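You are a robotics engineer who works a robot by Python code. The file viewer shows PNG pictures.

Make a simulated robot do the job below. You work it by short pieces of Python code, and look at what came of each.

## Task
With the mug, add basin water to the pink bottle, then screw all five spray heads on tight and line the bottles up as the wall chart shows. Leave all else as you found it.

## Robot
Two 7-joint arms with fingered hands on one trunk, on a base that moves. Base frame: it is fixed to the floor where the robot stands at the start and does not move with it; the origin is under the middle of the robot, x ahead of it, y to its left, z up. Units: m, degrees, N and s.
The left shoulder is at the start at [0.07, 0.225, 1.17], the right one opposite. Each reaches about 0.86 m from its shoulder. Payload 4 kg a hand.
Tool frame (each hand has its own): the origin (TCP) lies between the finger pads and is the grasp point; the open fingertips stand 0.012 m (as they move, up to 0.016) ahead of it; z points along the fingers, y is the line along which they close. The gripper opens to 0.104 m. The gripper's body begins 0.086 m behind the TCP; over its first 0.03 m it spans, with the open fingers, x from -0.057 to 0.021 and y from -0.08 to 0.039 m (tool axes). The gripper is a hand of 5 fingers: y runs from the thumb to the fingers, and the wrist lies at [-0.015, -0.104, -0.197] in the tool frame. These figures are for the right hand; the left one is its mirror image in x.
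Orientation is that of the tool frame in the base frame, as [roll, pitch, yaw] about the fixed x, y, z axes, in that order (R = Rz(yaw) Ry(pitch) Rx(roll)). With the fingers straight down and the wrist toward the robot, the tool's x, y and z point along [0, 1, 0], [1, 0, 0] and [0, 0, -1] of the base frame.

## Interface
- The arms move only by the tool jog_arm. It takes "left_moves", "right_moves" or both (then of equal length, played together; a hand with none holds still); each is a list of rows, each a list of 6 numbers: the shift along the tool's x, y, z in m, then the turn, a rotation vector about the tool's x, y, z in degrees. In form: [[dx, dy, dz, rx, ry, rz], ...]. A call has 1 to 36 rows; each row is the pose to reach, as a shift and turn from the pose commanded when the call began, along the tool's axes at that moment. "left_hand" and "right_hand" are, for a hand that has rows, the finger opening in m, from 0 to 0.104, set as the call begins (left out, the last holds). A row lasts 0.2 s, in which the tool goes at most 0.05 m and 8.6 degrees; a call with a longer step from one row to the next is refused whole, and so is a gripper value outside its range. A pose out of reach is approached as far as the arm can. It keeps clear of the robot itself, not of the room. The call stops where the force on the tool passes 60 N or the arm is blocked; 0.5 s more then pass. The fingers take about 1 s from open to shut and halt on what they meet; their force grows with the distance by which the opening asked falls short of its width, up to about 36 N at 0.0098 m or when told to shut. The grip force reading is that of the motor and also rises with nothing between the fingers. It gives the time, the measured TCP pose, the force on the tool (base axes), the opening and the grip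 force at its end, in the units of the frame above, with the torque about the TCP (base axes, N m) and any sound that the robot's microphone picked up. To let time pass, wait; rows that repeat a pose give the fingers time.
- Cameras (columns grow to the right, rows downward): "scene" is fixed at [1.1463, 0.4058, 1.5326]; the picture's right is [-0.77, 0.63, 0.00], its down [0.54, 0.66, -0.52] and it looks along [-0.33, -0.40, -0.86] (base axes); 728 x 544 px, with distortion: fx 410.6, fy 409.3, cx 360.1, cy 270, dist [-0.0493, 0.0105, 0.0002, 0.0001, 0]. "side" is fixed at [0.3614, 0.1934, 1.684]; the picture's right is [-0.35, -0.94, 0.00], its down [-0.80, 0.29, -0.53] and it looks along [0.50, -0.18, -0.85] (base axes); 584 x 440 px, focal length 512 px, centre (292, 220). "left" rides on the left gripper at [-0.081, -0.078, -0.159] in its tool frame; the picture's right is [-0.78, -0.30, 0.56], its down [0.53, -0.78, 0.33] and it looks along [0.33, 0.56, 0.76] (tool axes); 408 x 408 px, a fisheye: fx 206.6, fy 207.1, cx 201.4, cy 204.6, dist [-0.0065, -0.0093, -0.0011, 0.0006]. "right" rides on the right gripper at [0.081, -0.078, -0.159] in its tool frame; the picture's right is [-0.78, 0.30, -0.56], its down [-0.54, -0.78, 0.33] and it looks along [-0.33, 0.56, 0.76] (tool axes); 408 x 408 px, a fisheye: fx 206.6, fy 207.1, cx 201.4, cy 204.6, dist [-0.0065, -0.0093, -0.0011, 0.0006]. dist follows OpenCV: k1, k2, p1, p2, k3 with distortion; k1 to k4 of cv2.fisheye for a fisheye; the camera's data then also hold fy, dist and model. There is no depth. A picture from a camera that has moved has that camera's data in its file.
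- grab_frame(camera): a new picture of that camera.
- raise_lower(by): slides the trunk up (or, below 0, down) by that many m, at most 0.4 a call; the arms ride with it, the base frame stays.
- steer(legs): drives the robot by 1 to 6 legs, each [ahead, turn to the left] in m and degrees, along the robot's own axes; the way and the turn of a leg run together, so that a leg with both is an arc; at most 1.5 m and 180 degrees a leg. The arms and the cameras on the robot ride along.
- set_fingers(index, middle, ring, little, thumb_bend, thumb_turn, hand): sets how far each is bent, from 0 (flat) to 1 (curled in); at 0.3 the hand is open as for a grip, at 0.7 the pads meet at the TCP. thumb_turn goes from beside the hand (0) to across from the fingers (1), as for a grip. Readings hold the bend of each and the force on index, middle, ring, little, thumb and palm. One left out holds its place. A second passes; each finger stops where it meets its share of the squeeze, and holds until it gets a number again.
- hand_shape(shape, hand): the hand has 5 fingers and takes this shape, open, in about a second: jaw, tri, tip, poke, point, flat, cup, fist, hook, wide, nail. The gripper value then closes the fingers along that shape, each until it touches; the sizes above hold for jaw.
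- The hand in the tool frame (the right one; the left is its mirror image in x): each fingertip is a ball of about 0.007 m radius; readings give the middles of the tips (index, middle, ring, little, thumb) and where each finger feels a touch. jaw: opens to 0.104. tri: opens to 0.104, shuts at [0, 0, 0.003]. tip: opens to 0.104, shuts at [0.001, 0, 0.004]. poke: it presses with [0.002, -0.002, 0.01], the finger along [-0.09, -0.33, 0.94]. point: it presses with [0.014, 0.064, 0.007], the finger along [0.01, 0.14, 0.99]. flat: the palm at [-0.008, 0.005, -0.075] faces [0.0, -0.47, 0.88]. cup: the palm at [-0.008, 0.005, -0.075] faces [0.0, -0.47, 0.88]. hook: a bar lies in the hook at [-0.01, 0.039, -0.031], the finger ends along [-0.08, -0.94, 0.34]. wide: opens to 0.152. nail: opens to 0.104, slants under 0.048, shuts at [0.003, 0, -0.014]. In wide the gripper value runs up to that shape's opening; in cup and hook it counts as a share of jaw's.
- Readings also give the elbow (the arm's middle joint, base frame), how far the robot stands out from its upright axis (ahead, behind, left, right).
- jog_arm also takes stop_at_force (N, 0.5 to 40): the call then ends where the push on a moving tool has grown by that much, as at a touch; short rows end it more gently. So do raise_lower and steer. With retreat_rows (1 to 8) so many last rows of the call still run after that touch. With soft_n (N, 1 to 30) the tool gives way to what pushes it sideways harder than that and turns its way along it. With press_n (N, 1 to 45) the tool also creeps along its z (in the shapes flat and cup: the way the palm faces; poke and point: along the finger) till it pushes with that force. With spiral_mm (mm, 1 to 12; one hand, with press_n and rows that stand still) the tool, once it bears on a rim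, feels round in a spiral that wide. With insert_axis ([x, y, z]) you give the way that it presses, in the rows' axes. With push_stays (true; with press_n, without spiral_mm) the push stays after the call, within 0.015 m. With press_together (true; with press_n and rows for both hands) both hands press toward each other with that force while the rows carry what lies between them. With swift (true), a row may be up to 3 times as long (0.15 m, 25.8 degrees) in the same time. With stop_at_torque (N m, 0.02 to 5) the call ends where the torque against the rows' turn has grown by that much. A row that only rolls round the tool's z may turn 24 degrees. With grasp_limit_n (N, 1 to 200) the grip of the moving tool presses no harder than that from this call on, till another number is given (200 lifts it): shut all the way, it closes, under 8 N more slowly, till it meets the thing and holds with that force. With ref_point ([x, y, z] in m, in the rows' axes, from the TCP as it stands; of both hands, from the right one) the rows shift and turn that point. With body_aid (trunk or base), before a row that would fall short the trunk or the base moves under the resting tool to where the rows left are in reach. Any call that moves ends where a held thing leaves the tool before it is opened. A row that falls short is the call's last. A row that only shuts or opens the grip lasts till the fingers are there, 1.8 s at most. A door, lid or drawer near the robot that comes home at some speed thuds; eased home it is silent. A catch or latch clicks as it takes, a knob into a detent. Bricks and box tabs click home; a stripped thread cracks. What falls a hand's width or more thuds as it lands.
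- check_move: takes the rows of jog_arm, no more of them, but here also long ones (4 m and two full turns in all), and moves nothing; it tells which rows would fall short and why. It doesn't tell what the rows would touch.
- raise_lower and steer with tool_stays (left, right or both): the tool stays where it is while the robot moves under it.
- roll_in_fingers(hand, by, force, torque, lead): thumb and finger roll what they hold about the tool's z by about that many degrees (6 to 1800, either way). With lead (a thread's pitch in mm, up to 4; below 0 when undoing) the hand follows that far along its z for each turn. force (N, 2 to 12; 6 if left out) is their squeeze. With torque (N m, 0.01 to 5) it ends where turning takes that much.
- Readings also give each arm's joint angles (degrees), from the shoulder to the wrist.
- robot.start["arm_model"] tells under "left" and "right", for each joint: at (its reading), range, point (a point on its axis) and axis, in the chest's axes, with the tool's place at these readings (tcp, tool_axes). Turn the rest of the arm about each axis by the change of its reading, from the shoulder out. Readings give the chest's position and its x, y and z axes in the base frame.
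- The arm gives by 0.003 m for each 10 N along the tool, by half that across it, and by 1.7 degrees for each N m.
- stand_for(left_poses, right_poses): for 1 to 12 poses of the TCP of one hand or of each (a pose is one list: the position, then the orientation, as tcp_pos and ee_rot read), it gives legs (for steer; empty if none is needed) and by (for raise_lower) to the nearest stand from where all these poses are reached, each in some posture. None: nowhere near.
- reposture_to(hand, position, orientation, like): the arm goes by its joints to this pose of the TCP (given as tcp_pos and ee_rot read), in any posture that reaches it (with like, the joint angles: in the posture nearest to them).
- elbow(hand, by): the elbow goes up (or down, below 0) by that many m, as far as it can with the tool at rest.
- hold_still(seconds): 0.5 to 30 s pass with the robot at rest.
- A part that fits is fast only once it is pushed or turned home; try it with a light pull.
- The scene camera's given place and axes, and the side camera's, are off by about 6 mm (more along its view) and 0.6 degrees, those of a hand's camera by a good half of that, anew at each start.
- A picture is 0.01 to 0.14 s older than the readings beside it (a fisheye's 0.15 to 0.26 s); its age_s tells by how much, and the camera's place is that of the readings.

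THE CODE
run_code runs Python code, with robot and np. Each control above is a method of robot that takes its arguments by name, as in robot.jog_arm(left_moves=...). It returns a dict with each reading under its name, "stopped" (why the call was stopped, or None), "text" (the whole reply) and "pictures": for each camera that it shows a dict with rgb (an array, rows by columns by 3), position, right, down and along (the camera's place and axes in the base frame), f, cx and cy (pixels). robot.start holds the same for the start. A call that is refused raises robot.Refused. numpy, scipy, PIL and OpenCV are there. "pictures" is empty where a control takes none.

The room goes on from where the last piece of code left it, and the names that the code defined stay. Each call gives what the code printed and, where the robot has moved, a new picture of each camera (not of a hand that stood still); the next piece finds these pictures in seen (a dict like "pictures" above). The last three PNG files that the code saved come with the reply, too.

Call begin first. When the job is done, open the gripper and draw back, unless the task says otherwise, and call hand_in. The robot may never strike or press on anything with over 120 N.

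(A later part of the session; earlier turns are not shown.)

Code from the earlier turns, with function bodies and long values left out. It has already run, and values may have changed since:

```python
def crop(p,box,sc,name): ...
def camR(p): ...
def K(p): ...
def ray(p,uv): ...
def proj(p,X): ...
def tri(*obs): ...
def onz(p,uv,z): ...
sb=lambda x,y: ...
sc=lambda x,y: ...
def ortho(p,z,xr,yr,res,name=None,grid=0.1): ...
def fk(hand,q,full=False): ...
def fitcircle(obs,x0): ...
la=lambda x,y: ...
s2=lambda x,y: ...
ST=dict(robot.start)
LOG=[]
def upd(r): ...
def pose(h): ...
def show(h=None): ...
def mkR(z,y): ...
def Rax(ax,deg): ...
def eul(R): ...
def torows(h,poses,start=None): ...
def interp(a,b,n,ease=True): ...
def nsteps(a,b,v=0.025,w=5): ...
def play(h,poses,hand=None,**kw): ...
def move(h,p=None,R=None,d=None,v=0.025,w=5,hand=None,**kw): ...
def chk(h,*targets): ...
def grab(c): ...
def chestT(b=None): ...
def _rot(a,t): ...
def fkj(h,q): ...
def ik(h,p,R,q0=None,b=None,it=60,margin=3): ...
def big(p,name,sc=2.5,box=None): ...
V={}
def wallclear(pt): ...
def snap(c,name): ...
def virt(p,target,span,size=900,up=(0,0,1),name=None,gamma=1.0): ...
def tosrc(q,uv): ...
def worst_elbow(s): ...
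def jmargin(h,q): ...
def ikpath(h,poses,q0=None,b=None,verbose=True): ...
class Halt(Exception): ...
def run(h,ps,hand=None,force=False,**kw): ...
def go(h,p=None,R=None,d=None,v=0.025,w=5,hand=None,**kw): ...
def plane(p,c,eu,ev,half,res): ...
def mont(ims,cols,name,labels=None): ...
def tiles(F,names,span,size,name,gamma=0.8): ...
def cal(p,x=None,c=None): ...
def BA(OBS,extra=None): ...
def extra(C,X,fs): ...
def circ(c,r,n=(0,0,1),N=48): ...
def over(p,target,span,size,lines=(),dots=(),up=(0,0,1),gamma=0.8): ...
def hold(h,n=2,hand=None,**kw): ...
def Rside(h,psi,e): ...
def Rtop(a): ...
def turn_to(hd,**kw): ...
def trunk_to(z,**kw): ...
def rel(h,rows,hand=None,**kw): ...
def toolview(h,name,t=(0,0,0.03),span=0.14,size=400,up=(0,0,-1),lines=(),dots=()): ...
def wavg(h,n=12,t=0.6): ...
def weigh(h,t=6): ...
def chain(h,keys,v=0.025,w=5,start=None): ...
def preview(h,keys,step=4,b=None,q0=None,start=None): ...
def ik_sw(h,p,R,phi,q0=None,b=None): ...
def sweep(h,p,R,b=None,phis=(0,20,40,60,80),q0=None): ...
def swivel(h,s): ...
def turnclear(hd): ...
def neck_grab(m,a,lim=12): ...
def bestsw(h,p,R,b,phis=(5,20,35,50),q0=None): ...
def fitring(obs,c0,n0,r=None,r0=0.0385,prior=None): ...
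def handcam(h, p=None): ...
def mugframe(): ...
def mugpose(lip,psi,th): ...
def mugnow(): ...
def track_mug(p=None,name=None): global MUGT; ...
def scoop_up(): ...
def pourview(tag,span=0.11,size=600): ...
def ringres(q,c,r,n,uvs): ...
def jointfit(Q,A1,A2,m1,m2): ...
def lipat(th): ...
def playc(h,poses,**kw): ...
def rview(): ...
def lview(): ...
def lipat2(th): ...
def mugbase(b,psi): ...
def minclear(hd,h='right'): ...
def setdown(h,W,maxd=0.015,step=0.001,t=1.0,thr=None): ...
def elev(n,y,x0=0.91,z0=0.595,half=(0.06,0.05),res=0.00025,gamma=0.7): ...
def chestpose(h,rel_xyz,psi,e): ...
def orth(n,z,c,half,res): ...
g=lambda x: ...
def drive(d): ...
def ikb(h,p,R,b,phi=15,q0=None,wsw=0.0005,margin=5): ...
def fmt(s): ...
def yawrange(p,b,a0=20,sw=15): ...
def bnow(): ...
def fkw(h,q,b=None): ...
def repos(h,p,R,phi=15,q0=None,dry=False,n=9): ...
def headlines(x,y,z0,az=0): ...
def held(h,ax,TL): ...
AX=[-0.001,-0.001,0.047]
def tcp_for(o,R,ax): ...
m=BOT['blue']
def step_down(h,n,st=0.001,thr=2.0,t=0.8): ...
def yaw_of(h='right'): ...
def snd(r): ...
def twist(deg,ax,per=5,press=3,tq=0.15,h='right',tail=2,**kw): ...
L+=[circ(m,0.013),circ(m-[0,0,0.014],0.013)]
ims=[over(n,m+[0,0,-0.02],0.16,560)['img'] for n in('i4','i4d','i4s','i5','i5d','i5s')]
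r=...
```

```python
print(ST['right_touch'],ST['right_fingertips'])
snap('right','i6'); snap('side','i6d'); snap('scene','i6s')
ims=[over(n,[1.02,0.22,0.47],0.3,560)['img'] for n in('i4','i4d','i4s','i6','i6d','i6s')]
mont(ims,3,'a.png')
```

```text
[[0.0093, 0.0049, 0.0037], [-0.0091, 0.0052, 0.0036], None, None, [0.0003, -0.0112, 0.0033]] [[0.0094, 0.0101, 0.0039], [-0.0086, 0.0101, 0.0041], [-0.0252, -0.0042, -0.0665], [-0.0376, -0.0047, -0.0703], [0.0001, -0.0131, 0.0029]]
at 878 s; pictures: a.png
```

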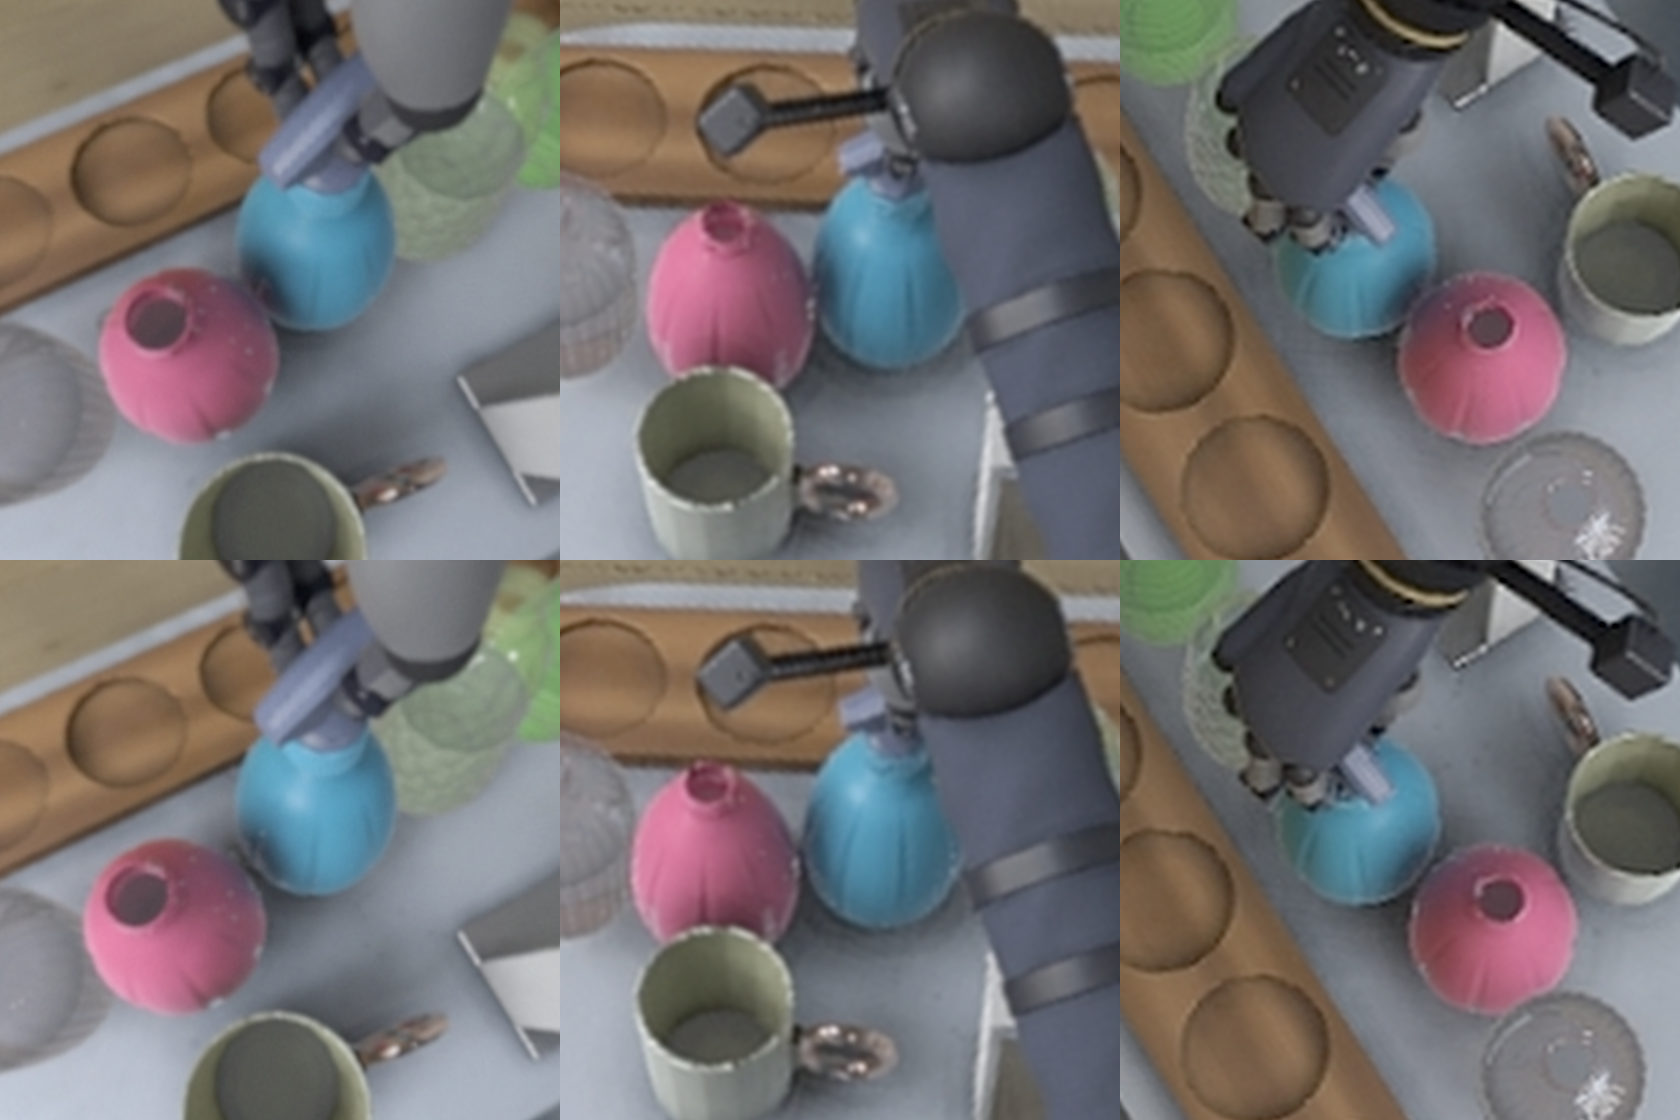

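```python
import time
for i in range(8):
    snap('scene','bu%d'%i)
    print(V['bu%d'%i].get('age_s'),LOG[-1].get('t'))
r=rel('right',[[0,0,0.001*(i+1),0,0,0] for i in range(4)])
f=weigh('right',1.5); print(f,ST['right_tcp_pos'],ST['right_gripper_width'])
if f[2]<-0.5: setdown('right',4,maxd=0.006,thr=-0.5)
show('right')
mont([over('bu%d'%i,[1.03,0.2,0.47],0.2,400)['img'] for i in range(8)],4,'a.png')
```

```text
0.043 None
0.046 None
0.039 None
0.056 None
0.052 None
0.046 None
0.052 None
0.025 None
[ 0.06 -0.01  1.59] [1.0324, 0.1918, 0.5933] 0.0074
right pos [1.0324, 0.1918, 0.5933] rot [-179.9, -0.3, 99.7] F [-0.7, 0.4, 2.3] M [-0.02, -0.04, 0.0] w 0.0074 gf 11.8 
   q [15.9, 28.0, 54.7, 78.2, -4.8, -73.7, 11.5] elbow [0.655, 0.0519, 0.7025] ff [6.0, 5.7, 0.0, 0.0, 13.8, 0.0]
t 884.2 base [0.239, -0.033, 79.8] chest [0.2373, -0.0358, 0.9731] out [0.519, 0.27, 0.34, 0.795] stopped None
at 884 s; pictures: scene, side, a.png
```

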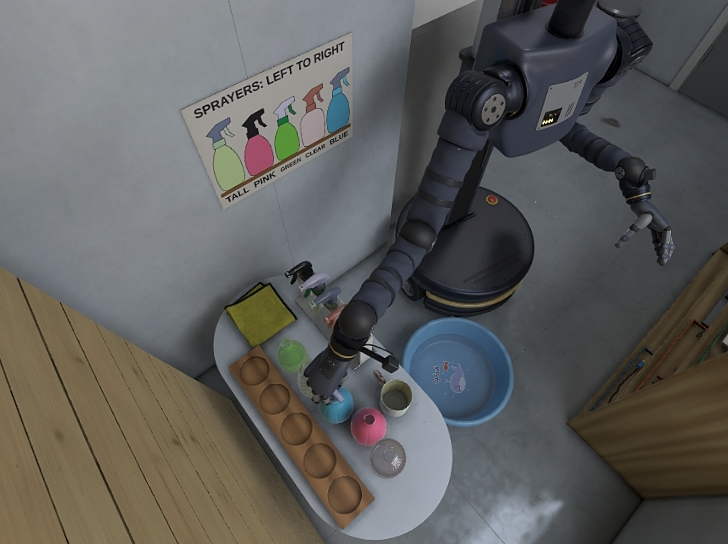

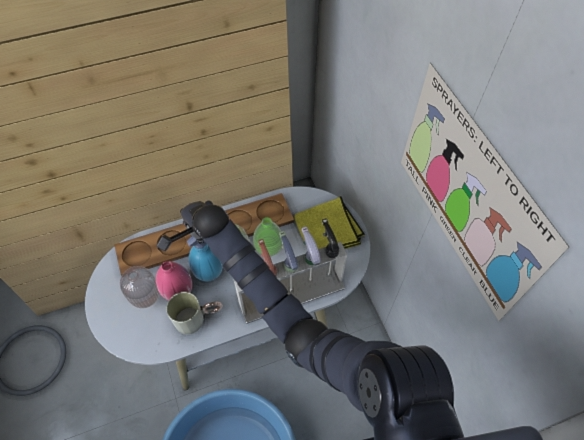

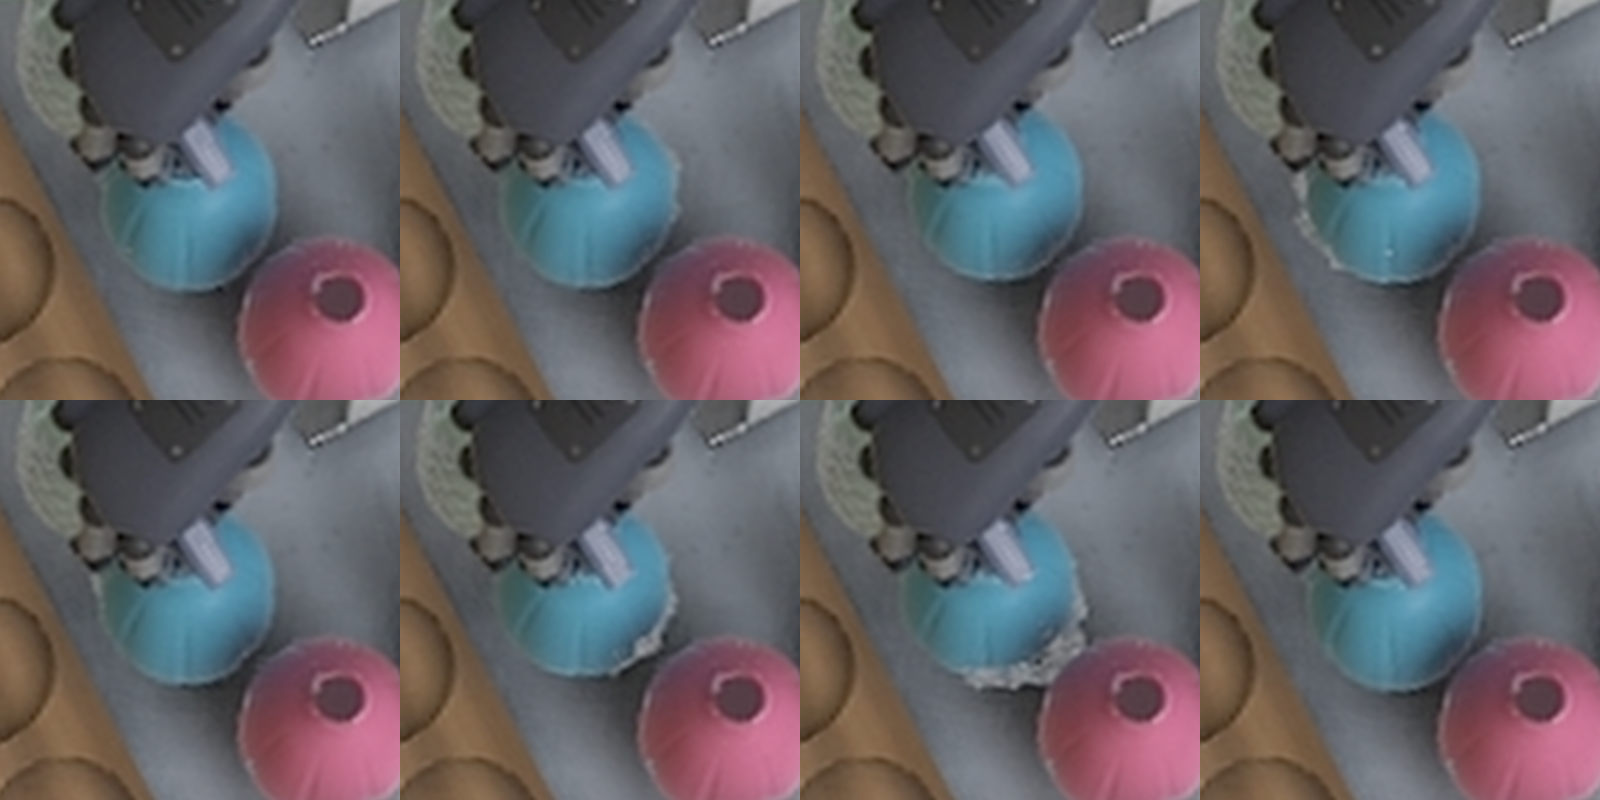

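```python
print(weigh('right',2))
for i in range(3): snap('scene','bv%d'%i)
snap('right','i7'); snap('side','i7d')
ims=[over('bv%d'%i,[1.02,0.22,0.45],0.3,560)['img'] for i in range(3)]+[over(n,[1.02,0.22,0.45],0.3,560)['img'] for n in('i7','i7d','sc0')]
mont(ims,3,'a.png')
print(ST['right_touch'],ST['right_fingertips'],ST['right_bend'])
```

```text
[-0.28 -0.63  2.15]
[[0.01, 0.0053, 0.0038], [-0.0088, 0.0058, 0.0043], None, None, [0.0024, -0.0109, 0.0036]] [[0.0094, 0.0101, 0.0039], [-0.0085, 0.0099, 0.0039], [-0.0252, -0.0042, -0.0665], [-0.0376, -0.0047, -0.0703], [0.0003, -0.0138, 0.0028]] [0.67, 0.68, 1.0, 1.0, 0.66, 1.0]
at 890 s; pictures: scene, side, a.png
```

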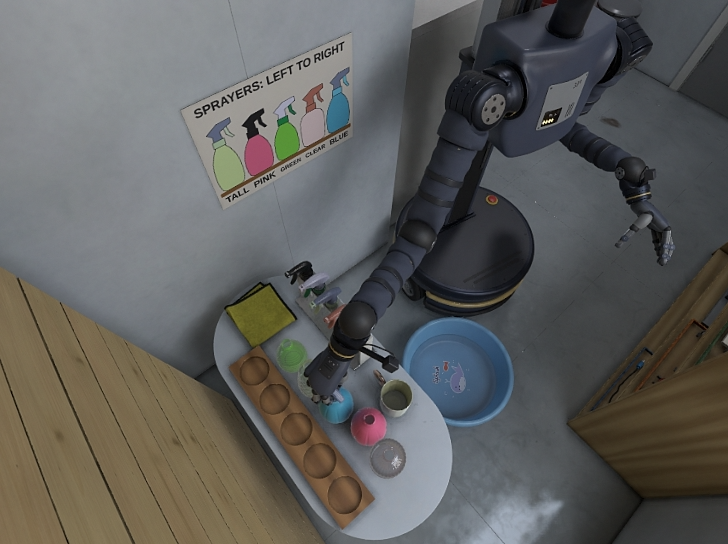

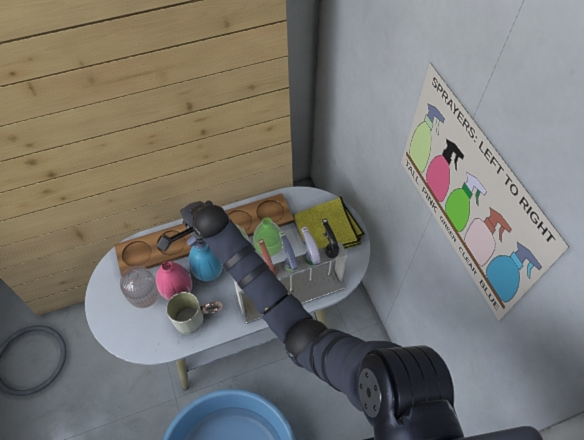

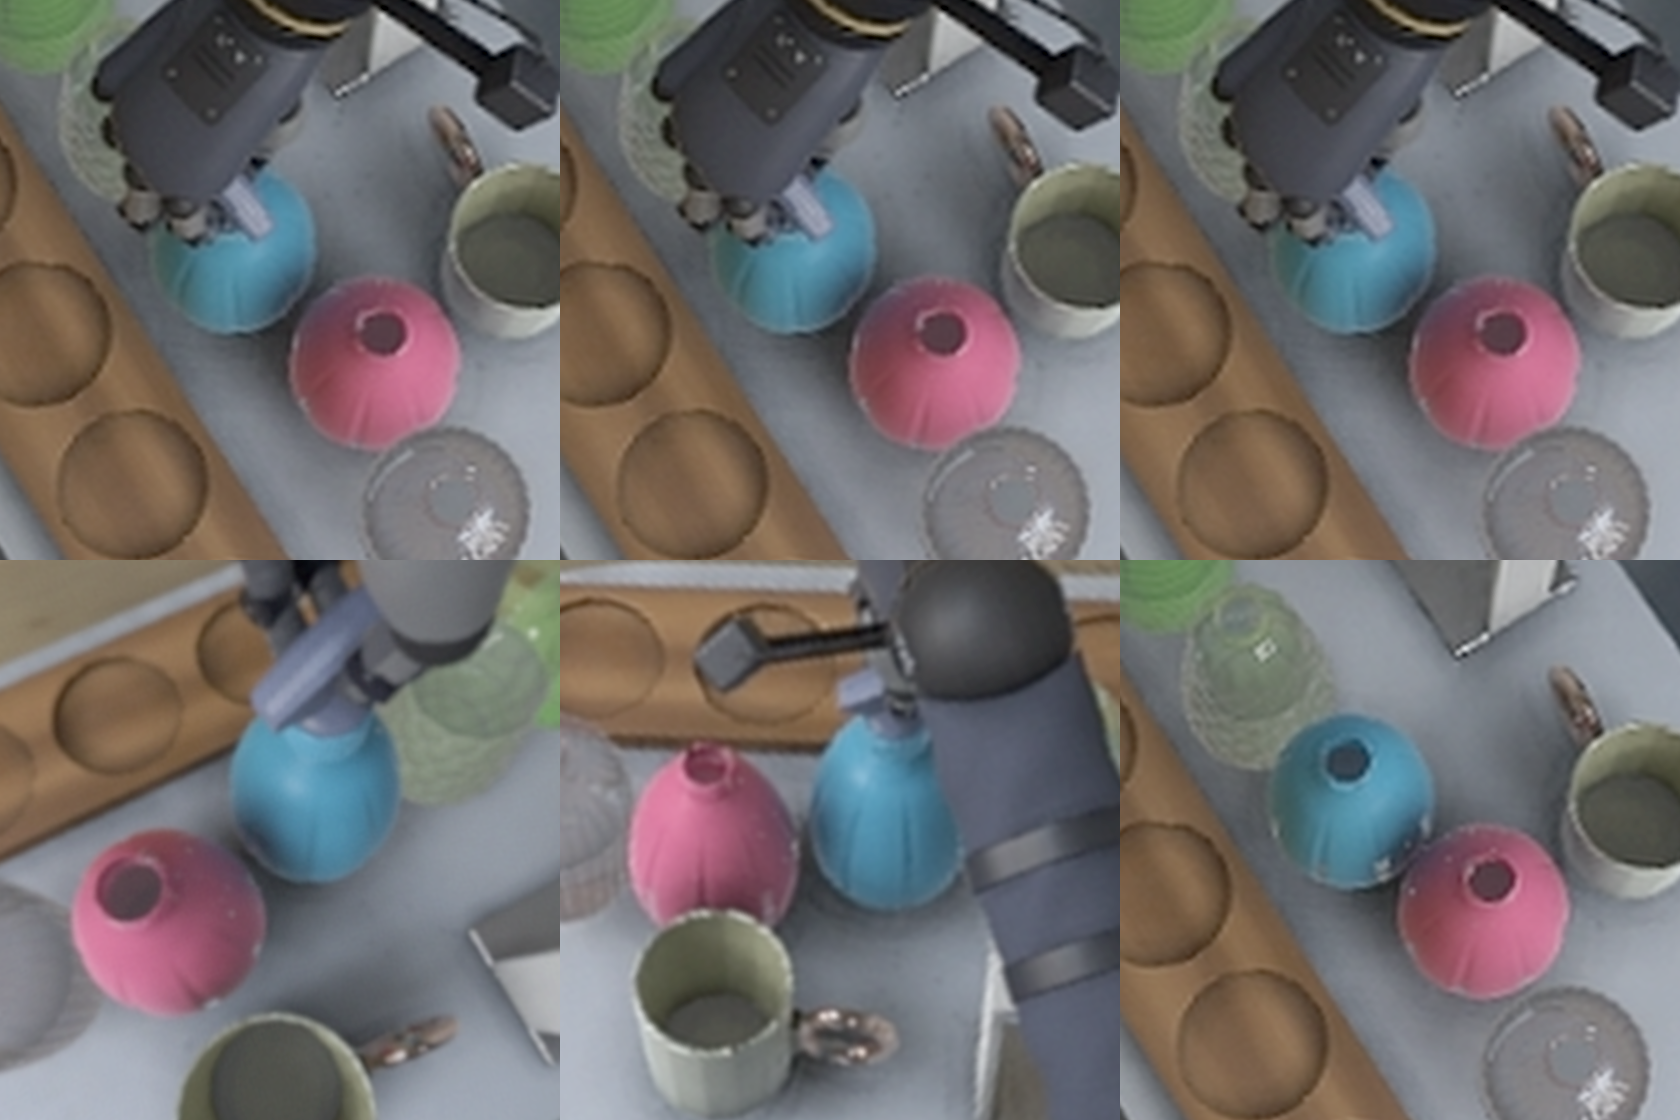

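```python
hold('right',3,0.0,grasp_limit_n=22); print(ST['right_gripper_width'],ST['right_finger forces'],ST['right_touch'])
AX=[-0.001,-0.002,0.047]
hold('right',6,press_n=8); print(ST['right_mean force'],ST['right_tcp_pos'])
names=[]
def shot(tag):
    snap('scene',tag+'s'); snap('right',tag); snap('side',tag+'d'); names.append(tag)
shot('j0')
for i in range(3):
    r=twist(15,AX,per=3,press=8,tq=0.3); shot('j%d'%(i+1))
    if r['stopped']: break
mont([over(n+'s',[1.032,0.19,0.48],0.13,400,gamma=1.0)['img'] for n in names]+[over(n+'d',[1.032,0.19,0.48],0.15,400,gamma=1.0)['img'] for n in names]+[over(n,[1.032,0.19,0.5],0.15,400,gamma=1.0)['img'] for n in names],len(names),'a.png')
```

```text
0.0058 [11.5, 8.5, 0.0, 0.1, 21.3, 0.0] [[0.0104, 0.0047, 0.0045], [-0.0086, 0.005, 0.0039], None, None, [0.0012, -0.0116, 0.0026]]
[-0.39, -1.12, 6.14] [1.0326, 0.1915, 0.5929]
yaw -5.1 axis [1.0303 0.1921 0.5448] F [-1.05, 0.06, 8.14] M [0.0, -0.02, 0.03] w 0.0053 [11.6, 10.4, 0.0, 0.0, 24.6, 0.1] q [20, 26, 53, 76, -18, -76, 26] {}
yaw -20.0 axis [1.0304 0.1921 0.5447] F [-1.25, -0.43, 7.9] M [0.04, 0.03, 0.0] w 0.0053 [11.6, 10.2, 0.1, 0.1, 25.2, 0.0] q [25, 26, 52, 72, -30, -79, 41] {}
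yaw -34.8 axis [1.0295 0.1922 0.5463] F [-1.4, -0.2, 7.24] M [0.06, 0.01, 0.03] w 0.0056 [12.4, 8.8, 0.1, 0.0, 25.8, 0.1] q [30, 26, 51, 66, -40, -83, 55] {}
at 901 s; pictures: scene, right, side, a.png
```

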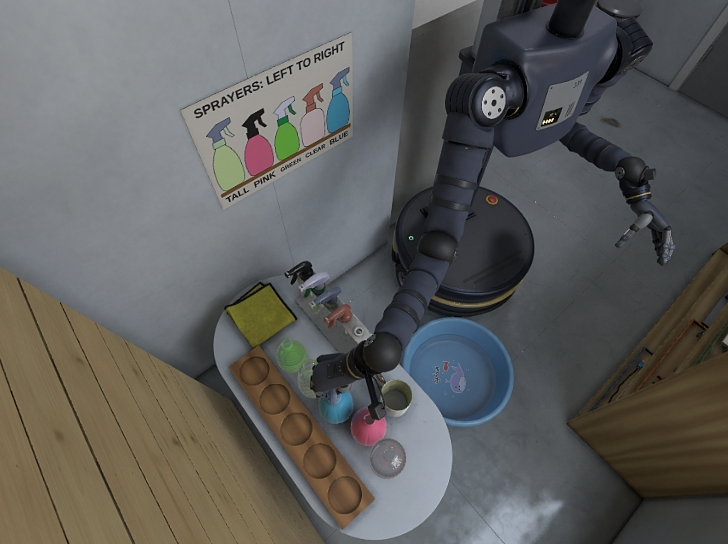

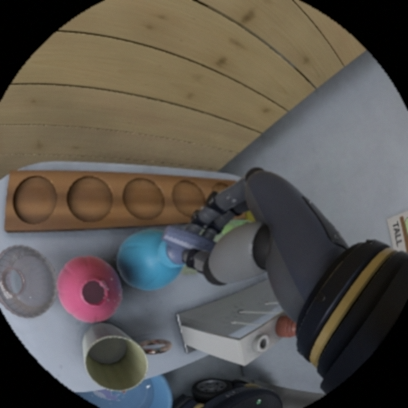

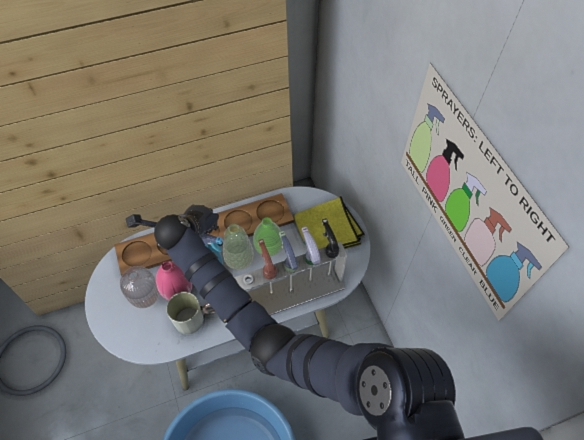

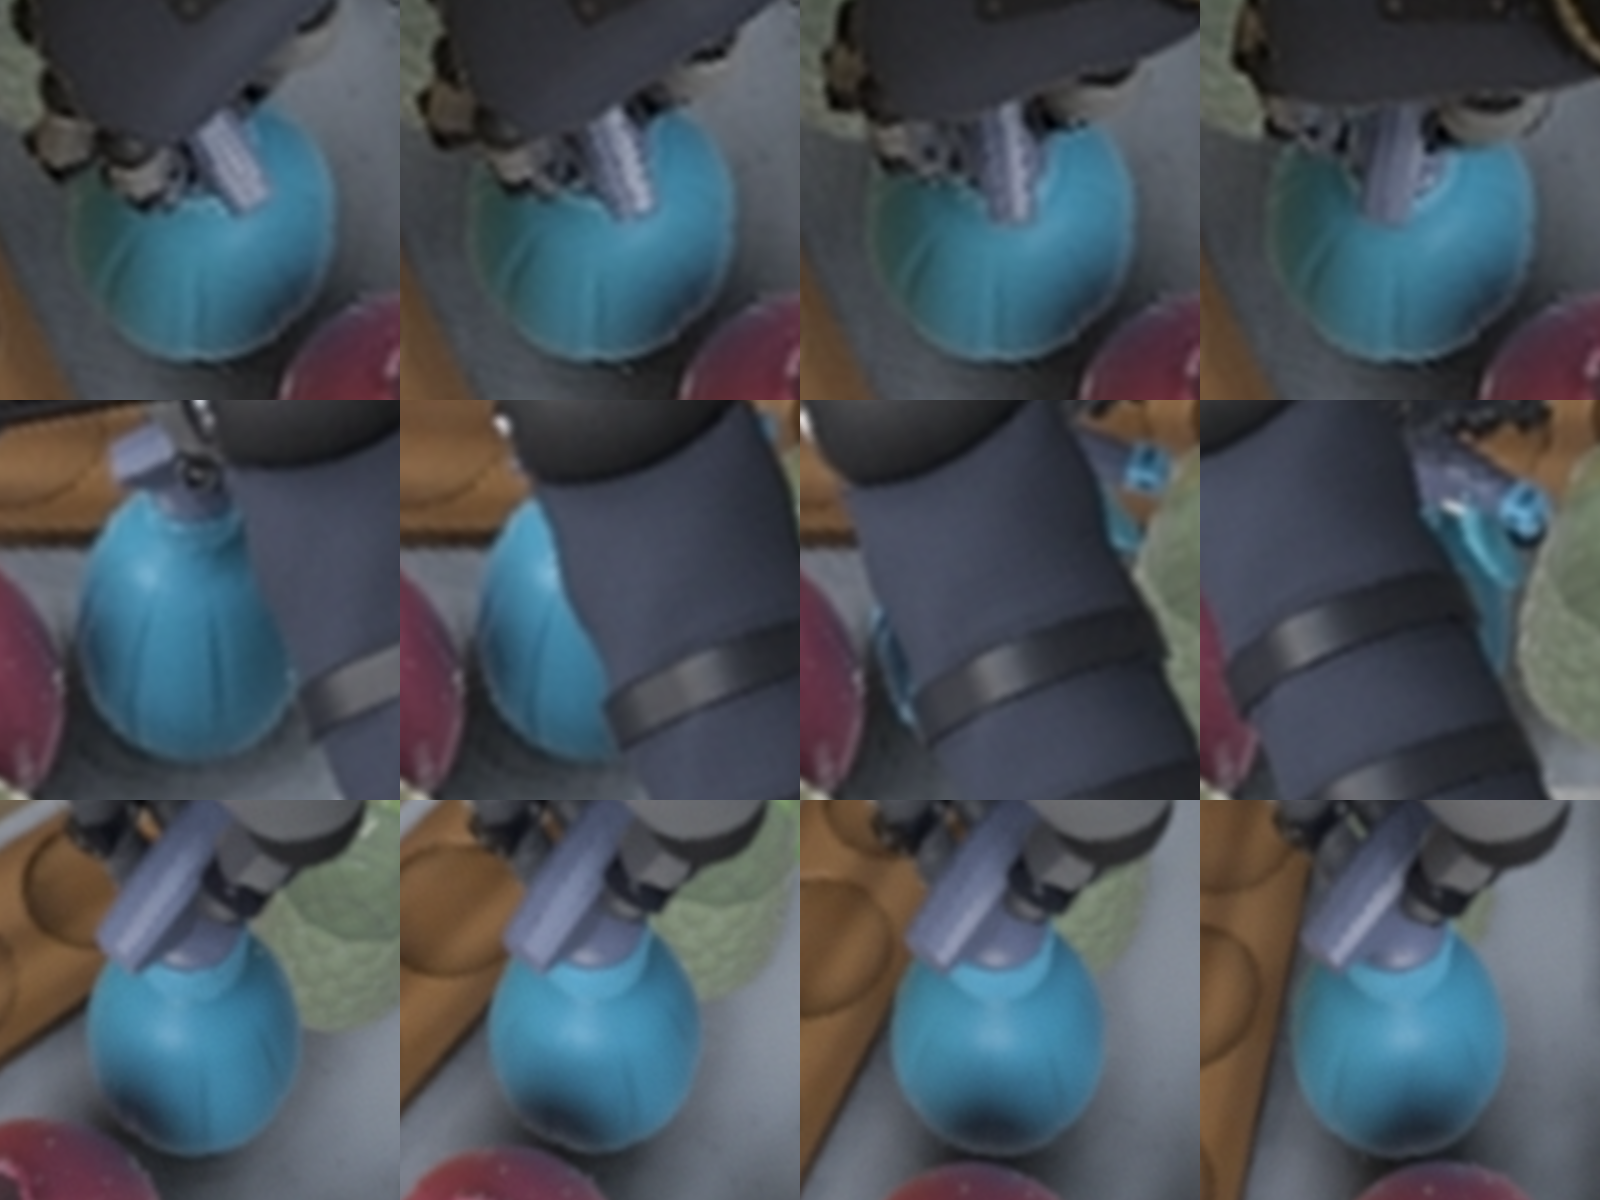

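```python
names=[]
r=twist(45,AX,per=4,press=8,tq=0.2); shot('j4')
show('right')
# take the push off, then open
rel('right',[[0,0,-0.001,0,0,0],[0,0,-0.002,0,0,0]]); print(weigh('right',1),ST['right_tcp_pos'])
hold('right',4,0.044); show('right'); shot('j5')
mont([over(n+'s',[1.032,0.16,0.52],0.22,520,gamma=0.9)['img'] for n in names]+[over('sc0',[1.032,0.16,0.52],0.22,520,gamma=0.9)['img']]+[over(n,[1.032,0.19,0.55],0.18,520,gamma=0.9)['img'] for n in names],3,'a.png')
```

```text
yaw -80.0 axis [1.0303 0.1906 0.5451] F [-1.76, 0.97, 7.62] M [0.04, 0.01, 0.04] w 0.0058 [11.1, 10.4, 0.0, 0.0, 24.1, 0.0] q [51, 38, 49, 28, -56, -95, 104] {}
right pos [1.0315, 0.1889, 0.5921] rot [179.9, -0.2, 10.0] F [-1.8, 0.7, 7.4] M [0.04, 0.01, 0.04] w 0.0058 gf 22.2 
   q [51.3, 38.0, 49.2, 27.7, -55.8, -95.4, 103.7] elbow [0.7202, 0.1555, 0.826] ff [11.1, 10.4, 0.0, 0.0, 24.1, 0.0]
t 907.6 base [0.239, -0.033, 79.8] chest [0.2354, -0.0354, 0.9726] out [0.519, 0.27, 0.34, 0.776] stopped None
[-0.61  0.74  4.9 ] [1.0316, 0.1899, 0.5919]
right pos [1.0311, 0.1898, 0.5905] rot [-180.0, -0.2, 10.0] F [-0.1, 1.2, 0.4] M [0.01, 0.04, 0.0] w 0.0435 gf 0.1 
   q [51.4, 38.1, 49.1, 27.6, -55.8, -95.5, 103.7] elbow [0.7182, 0.1544, 0.8268] ff [0.1, 0.0, 0.0, 0.1, 0.0, 0.0]
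t 912.0 base [0.239, -0.033, 79.8] chest [0.2378, -0.0343, 0.9727] out [0.519, 0.27, 0.339, 0.778] stopped None
at 912 s; pictures: scene, right, side, a.png
```

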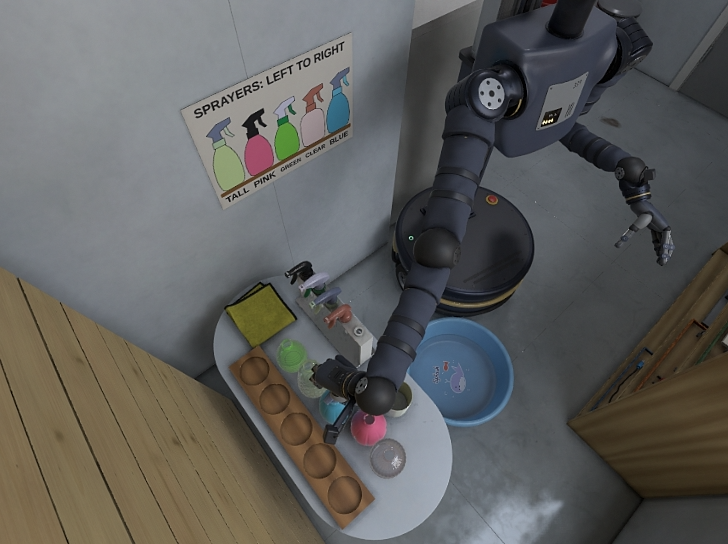

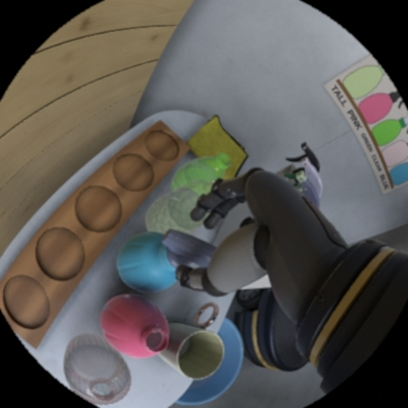

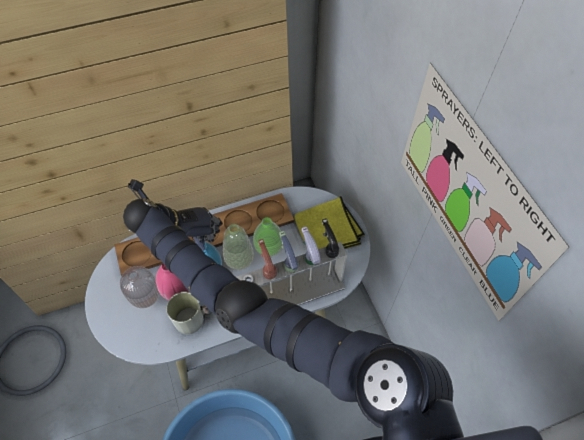

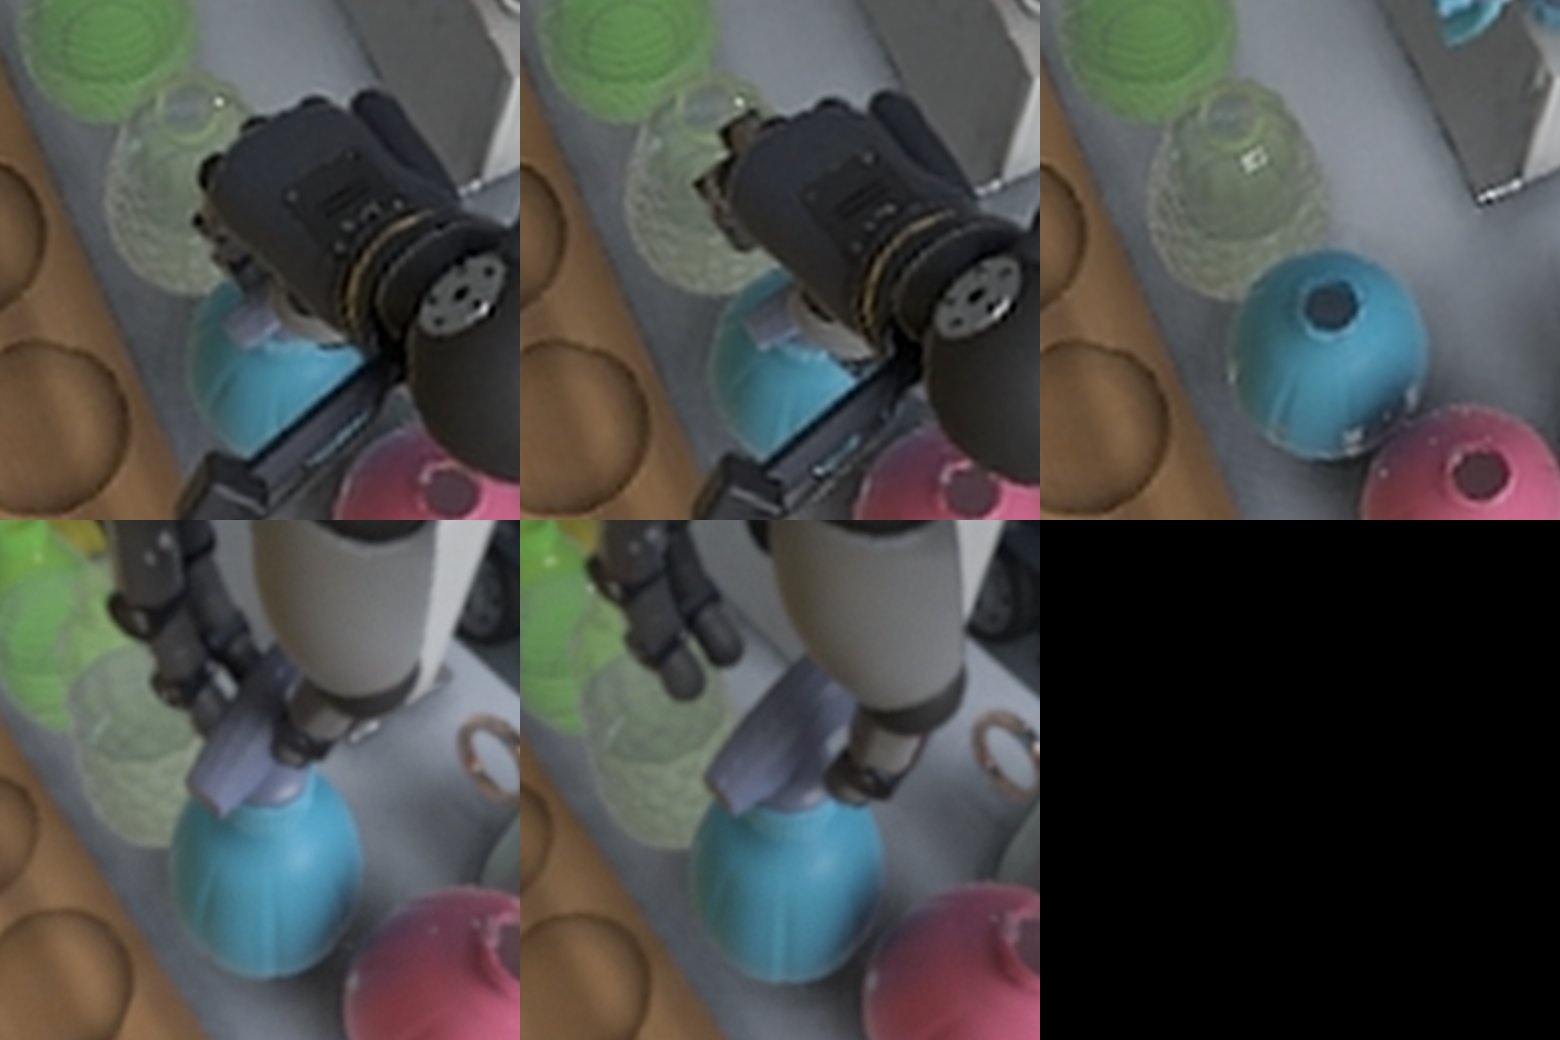

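```python
def swing(c,a0,a1,z,step=8):
    n=int(np.ceil(abs(a1-a0)/step)); ps=[(np.array([c[0],c[1],z]),Rtop(a0+(a1-a0)*(i+1)/n)) for i in range(n)]
    return run('right',ps)
c=np.array([1.0315,0.1905])
r=upd(robot.raise_lower(by=0.04)); z=ST['right_tcp_pos'][2]
swing(c,yaw_of(),10,z); names=[]; shot('k0')
swing(c,yaw_of(),100,z); shot('k1'); show('right')
L=headlines(c[0],c[1],0.541,-170)
mont([over(n,[1.032,0.19,0.56],0.18,520,L)['img'] for n in('k0','k0s','k0d','k1','k1s','k1d')],3,'a.png')
```

```text
right pos [1.0308, 0.1882, 0.6315] rot [-179.7, -0.4, -170.1] F [0.6, -0.6, -0.7] M [-0.06, 0.05, -0.01] w 0.0435 gf 0.1 
   q [21.8, 56.0, 44.1, 31.0, 53.8, -86.4, -87.4] elbow [0.7624, 0.0208, 0.8566] ff [0.0, 0.0, 0.0, 0.0, 0.1, 0.0]
t 923.4 base [0.239, -0.033, 79.8] chest [0.2372, -0.0358, 1.0128] out [0.519, 0.27, 0.339, 0.845] stopped None
at 923 s; pictures: scene, right, left, side, a.png
```

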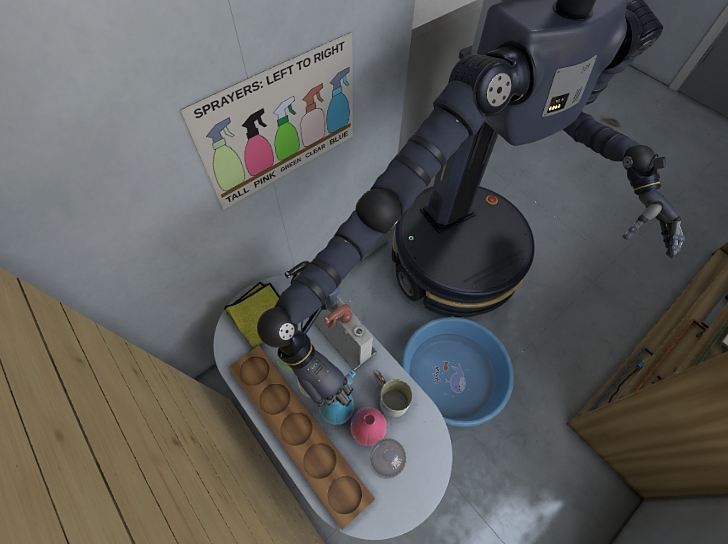

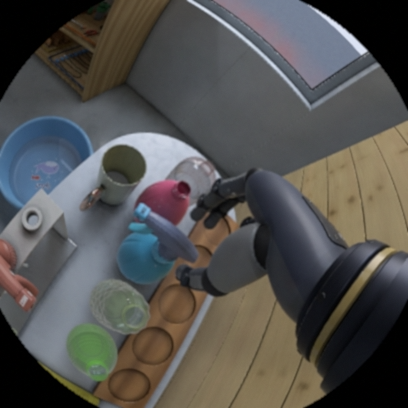

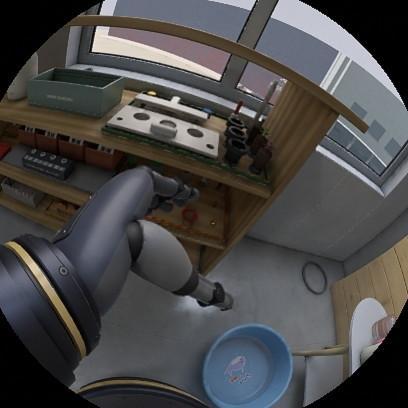

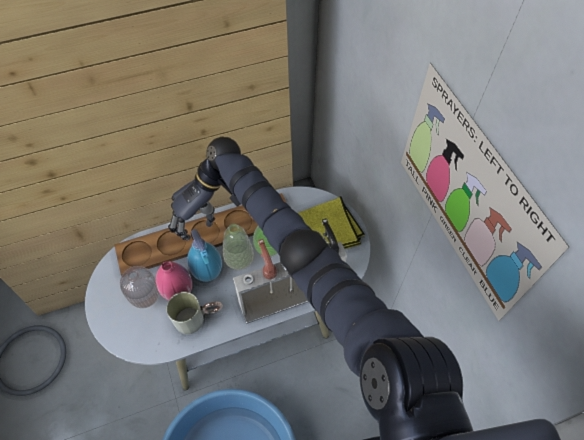

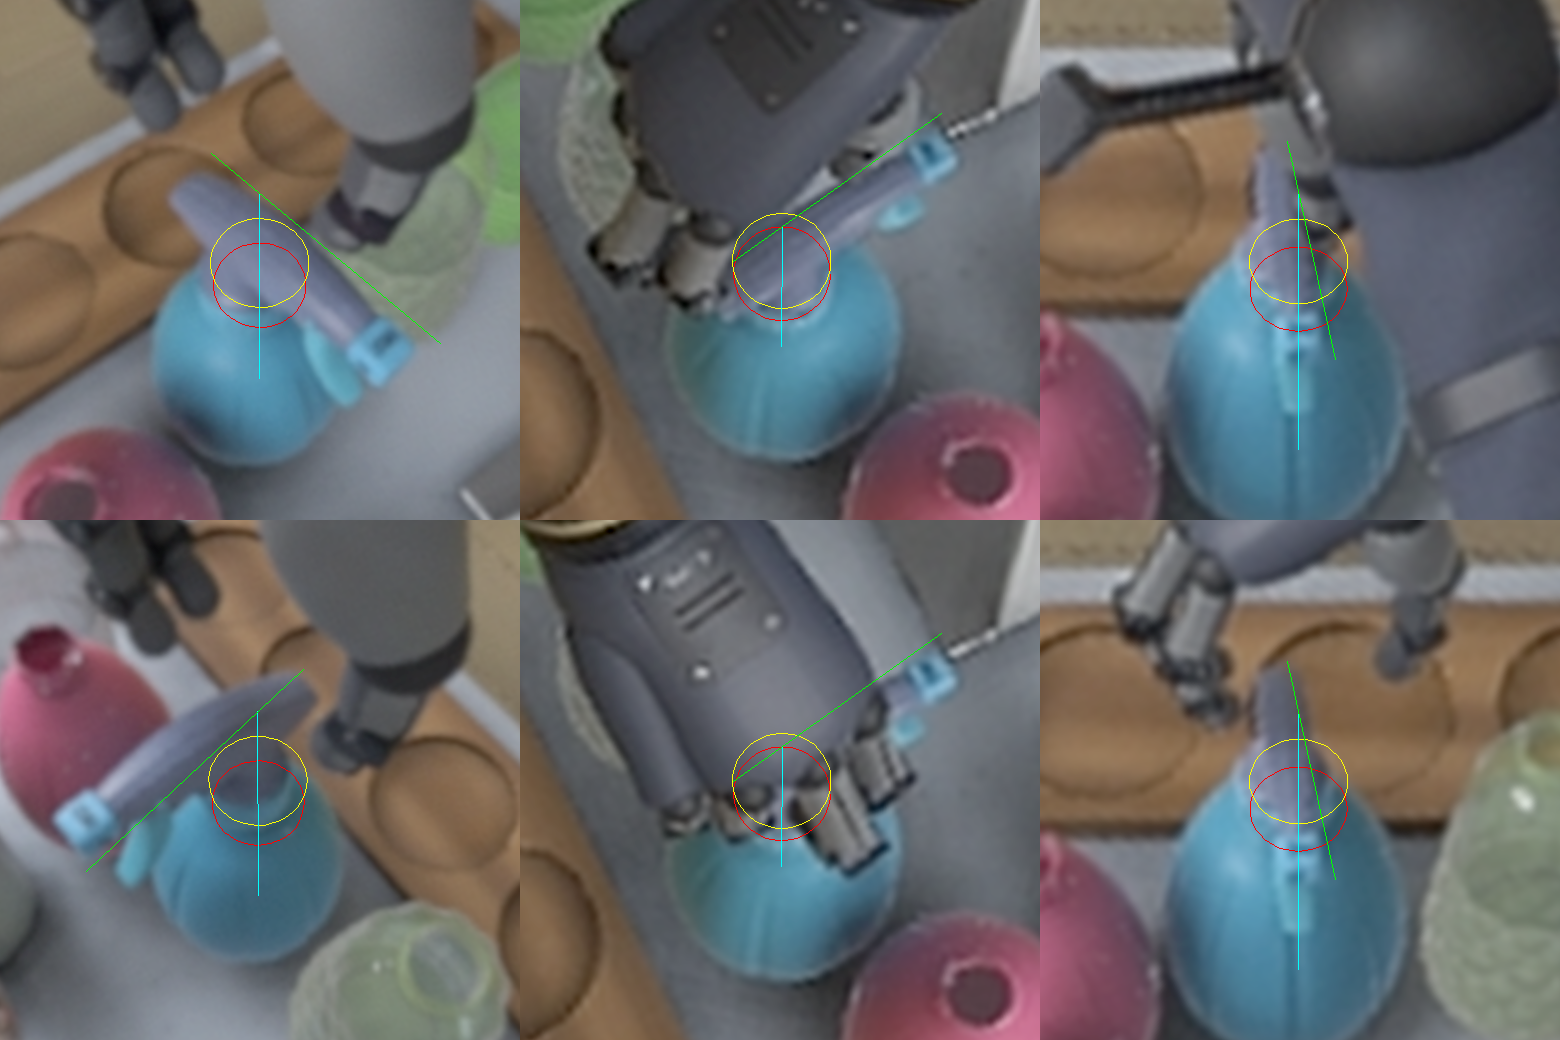

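```python
Q={n:over(n,[1.02,0.192,0.54],0.2,800,gamma=0.7) for n in('k0','k1','k1d','k0s')}
mont([Q[n]['img'] for n in Q],2,'a.png',labels=list(Q))
```

```text
at 923 s; pictures: a.png
```

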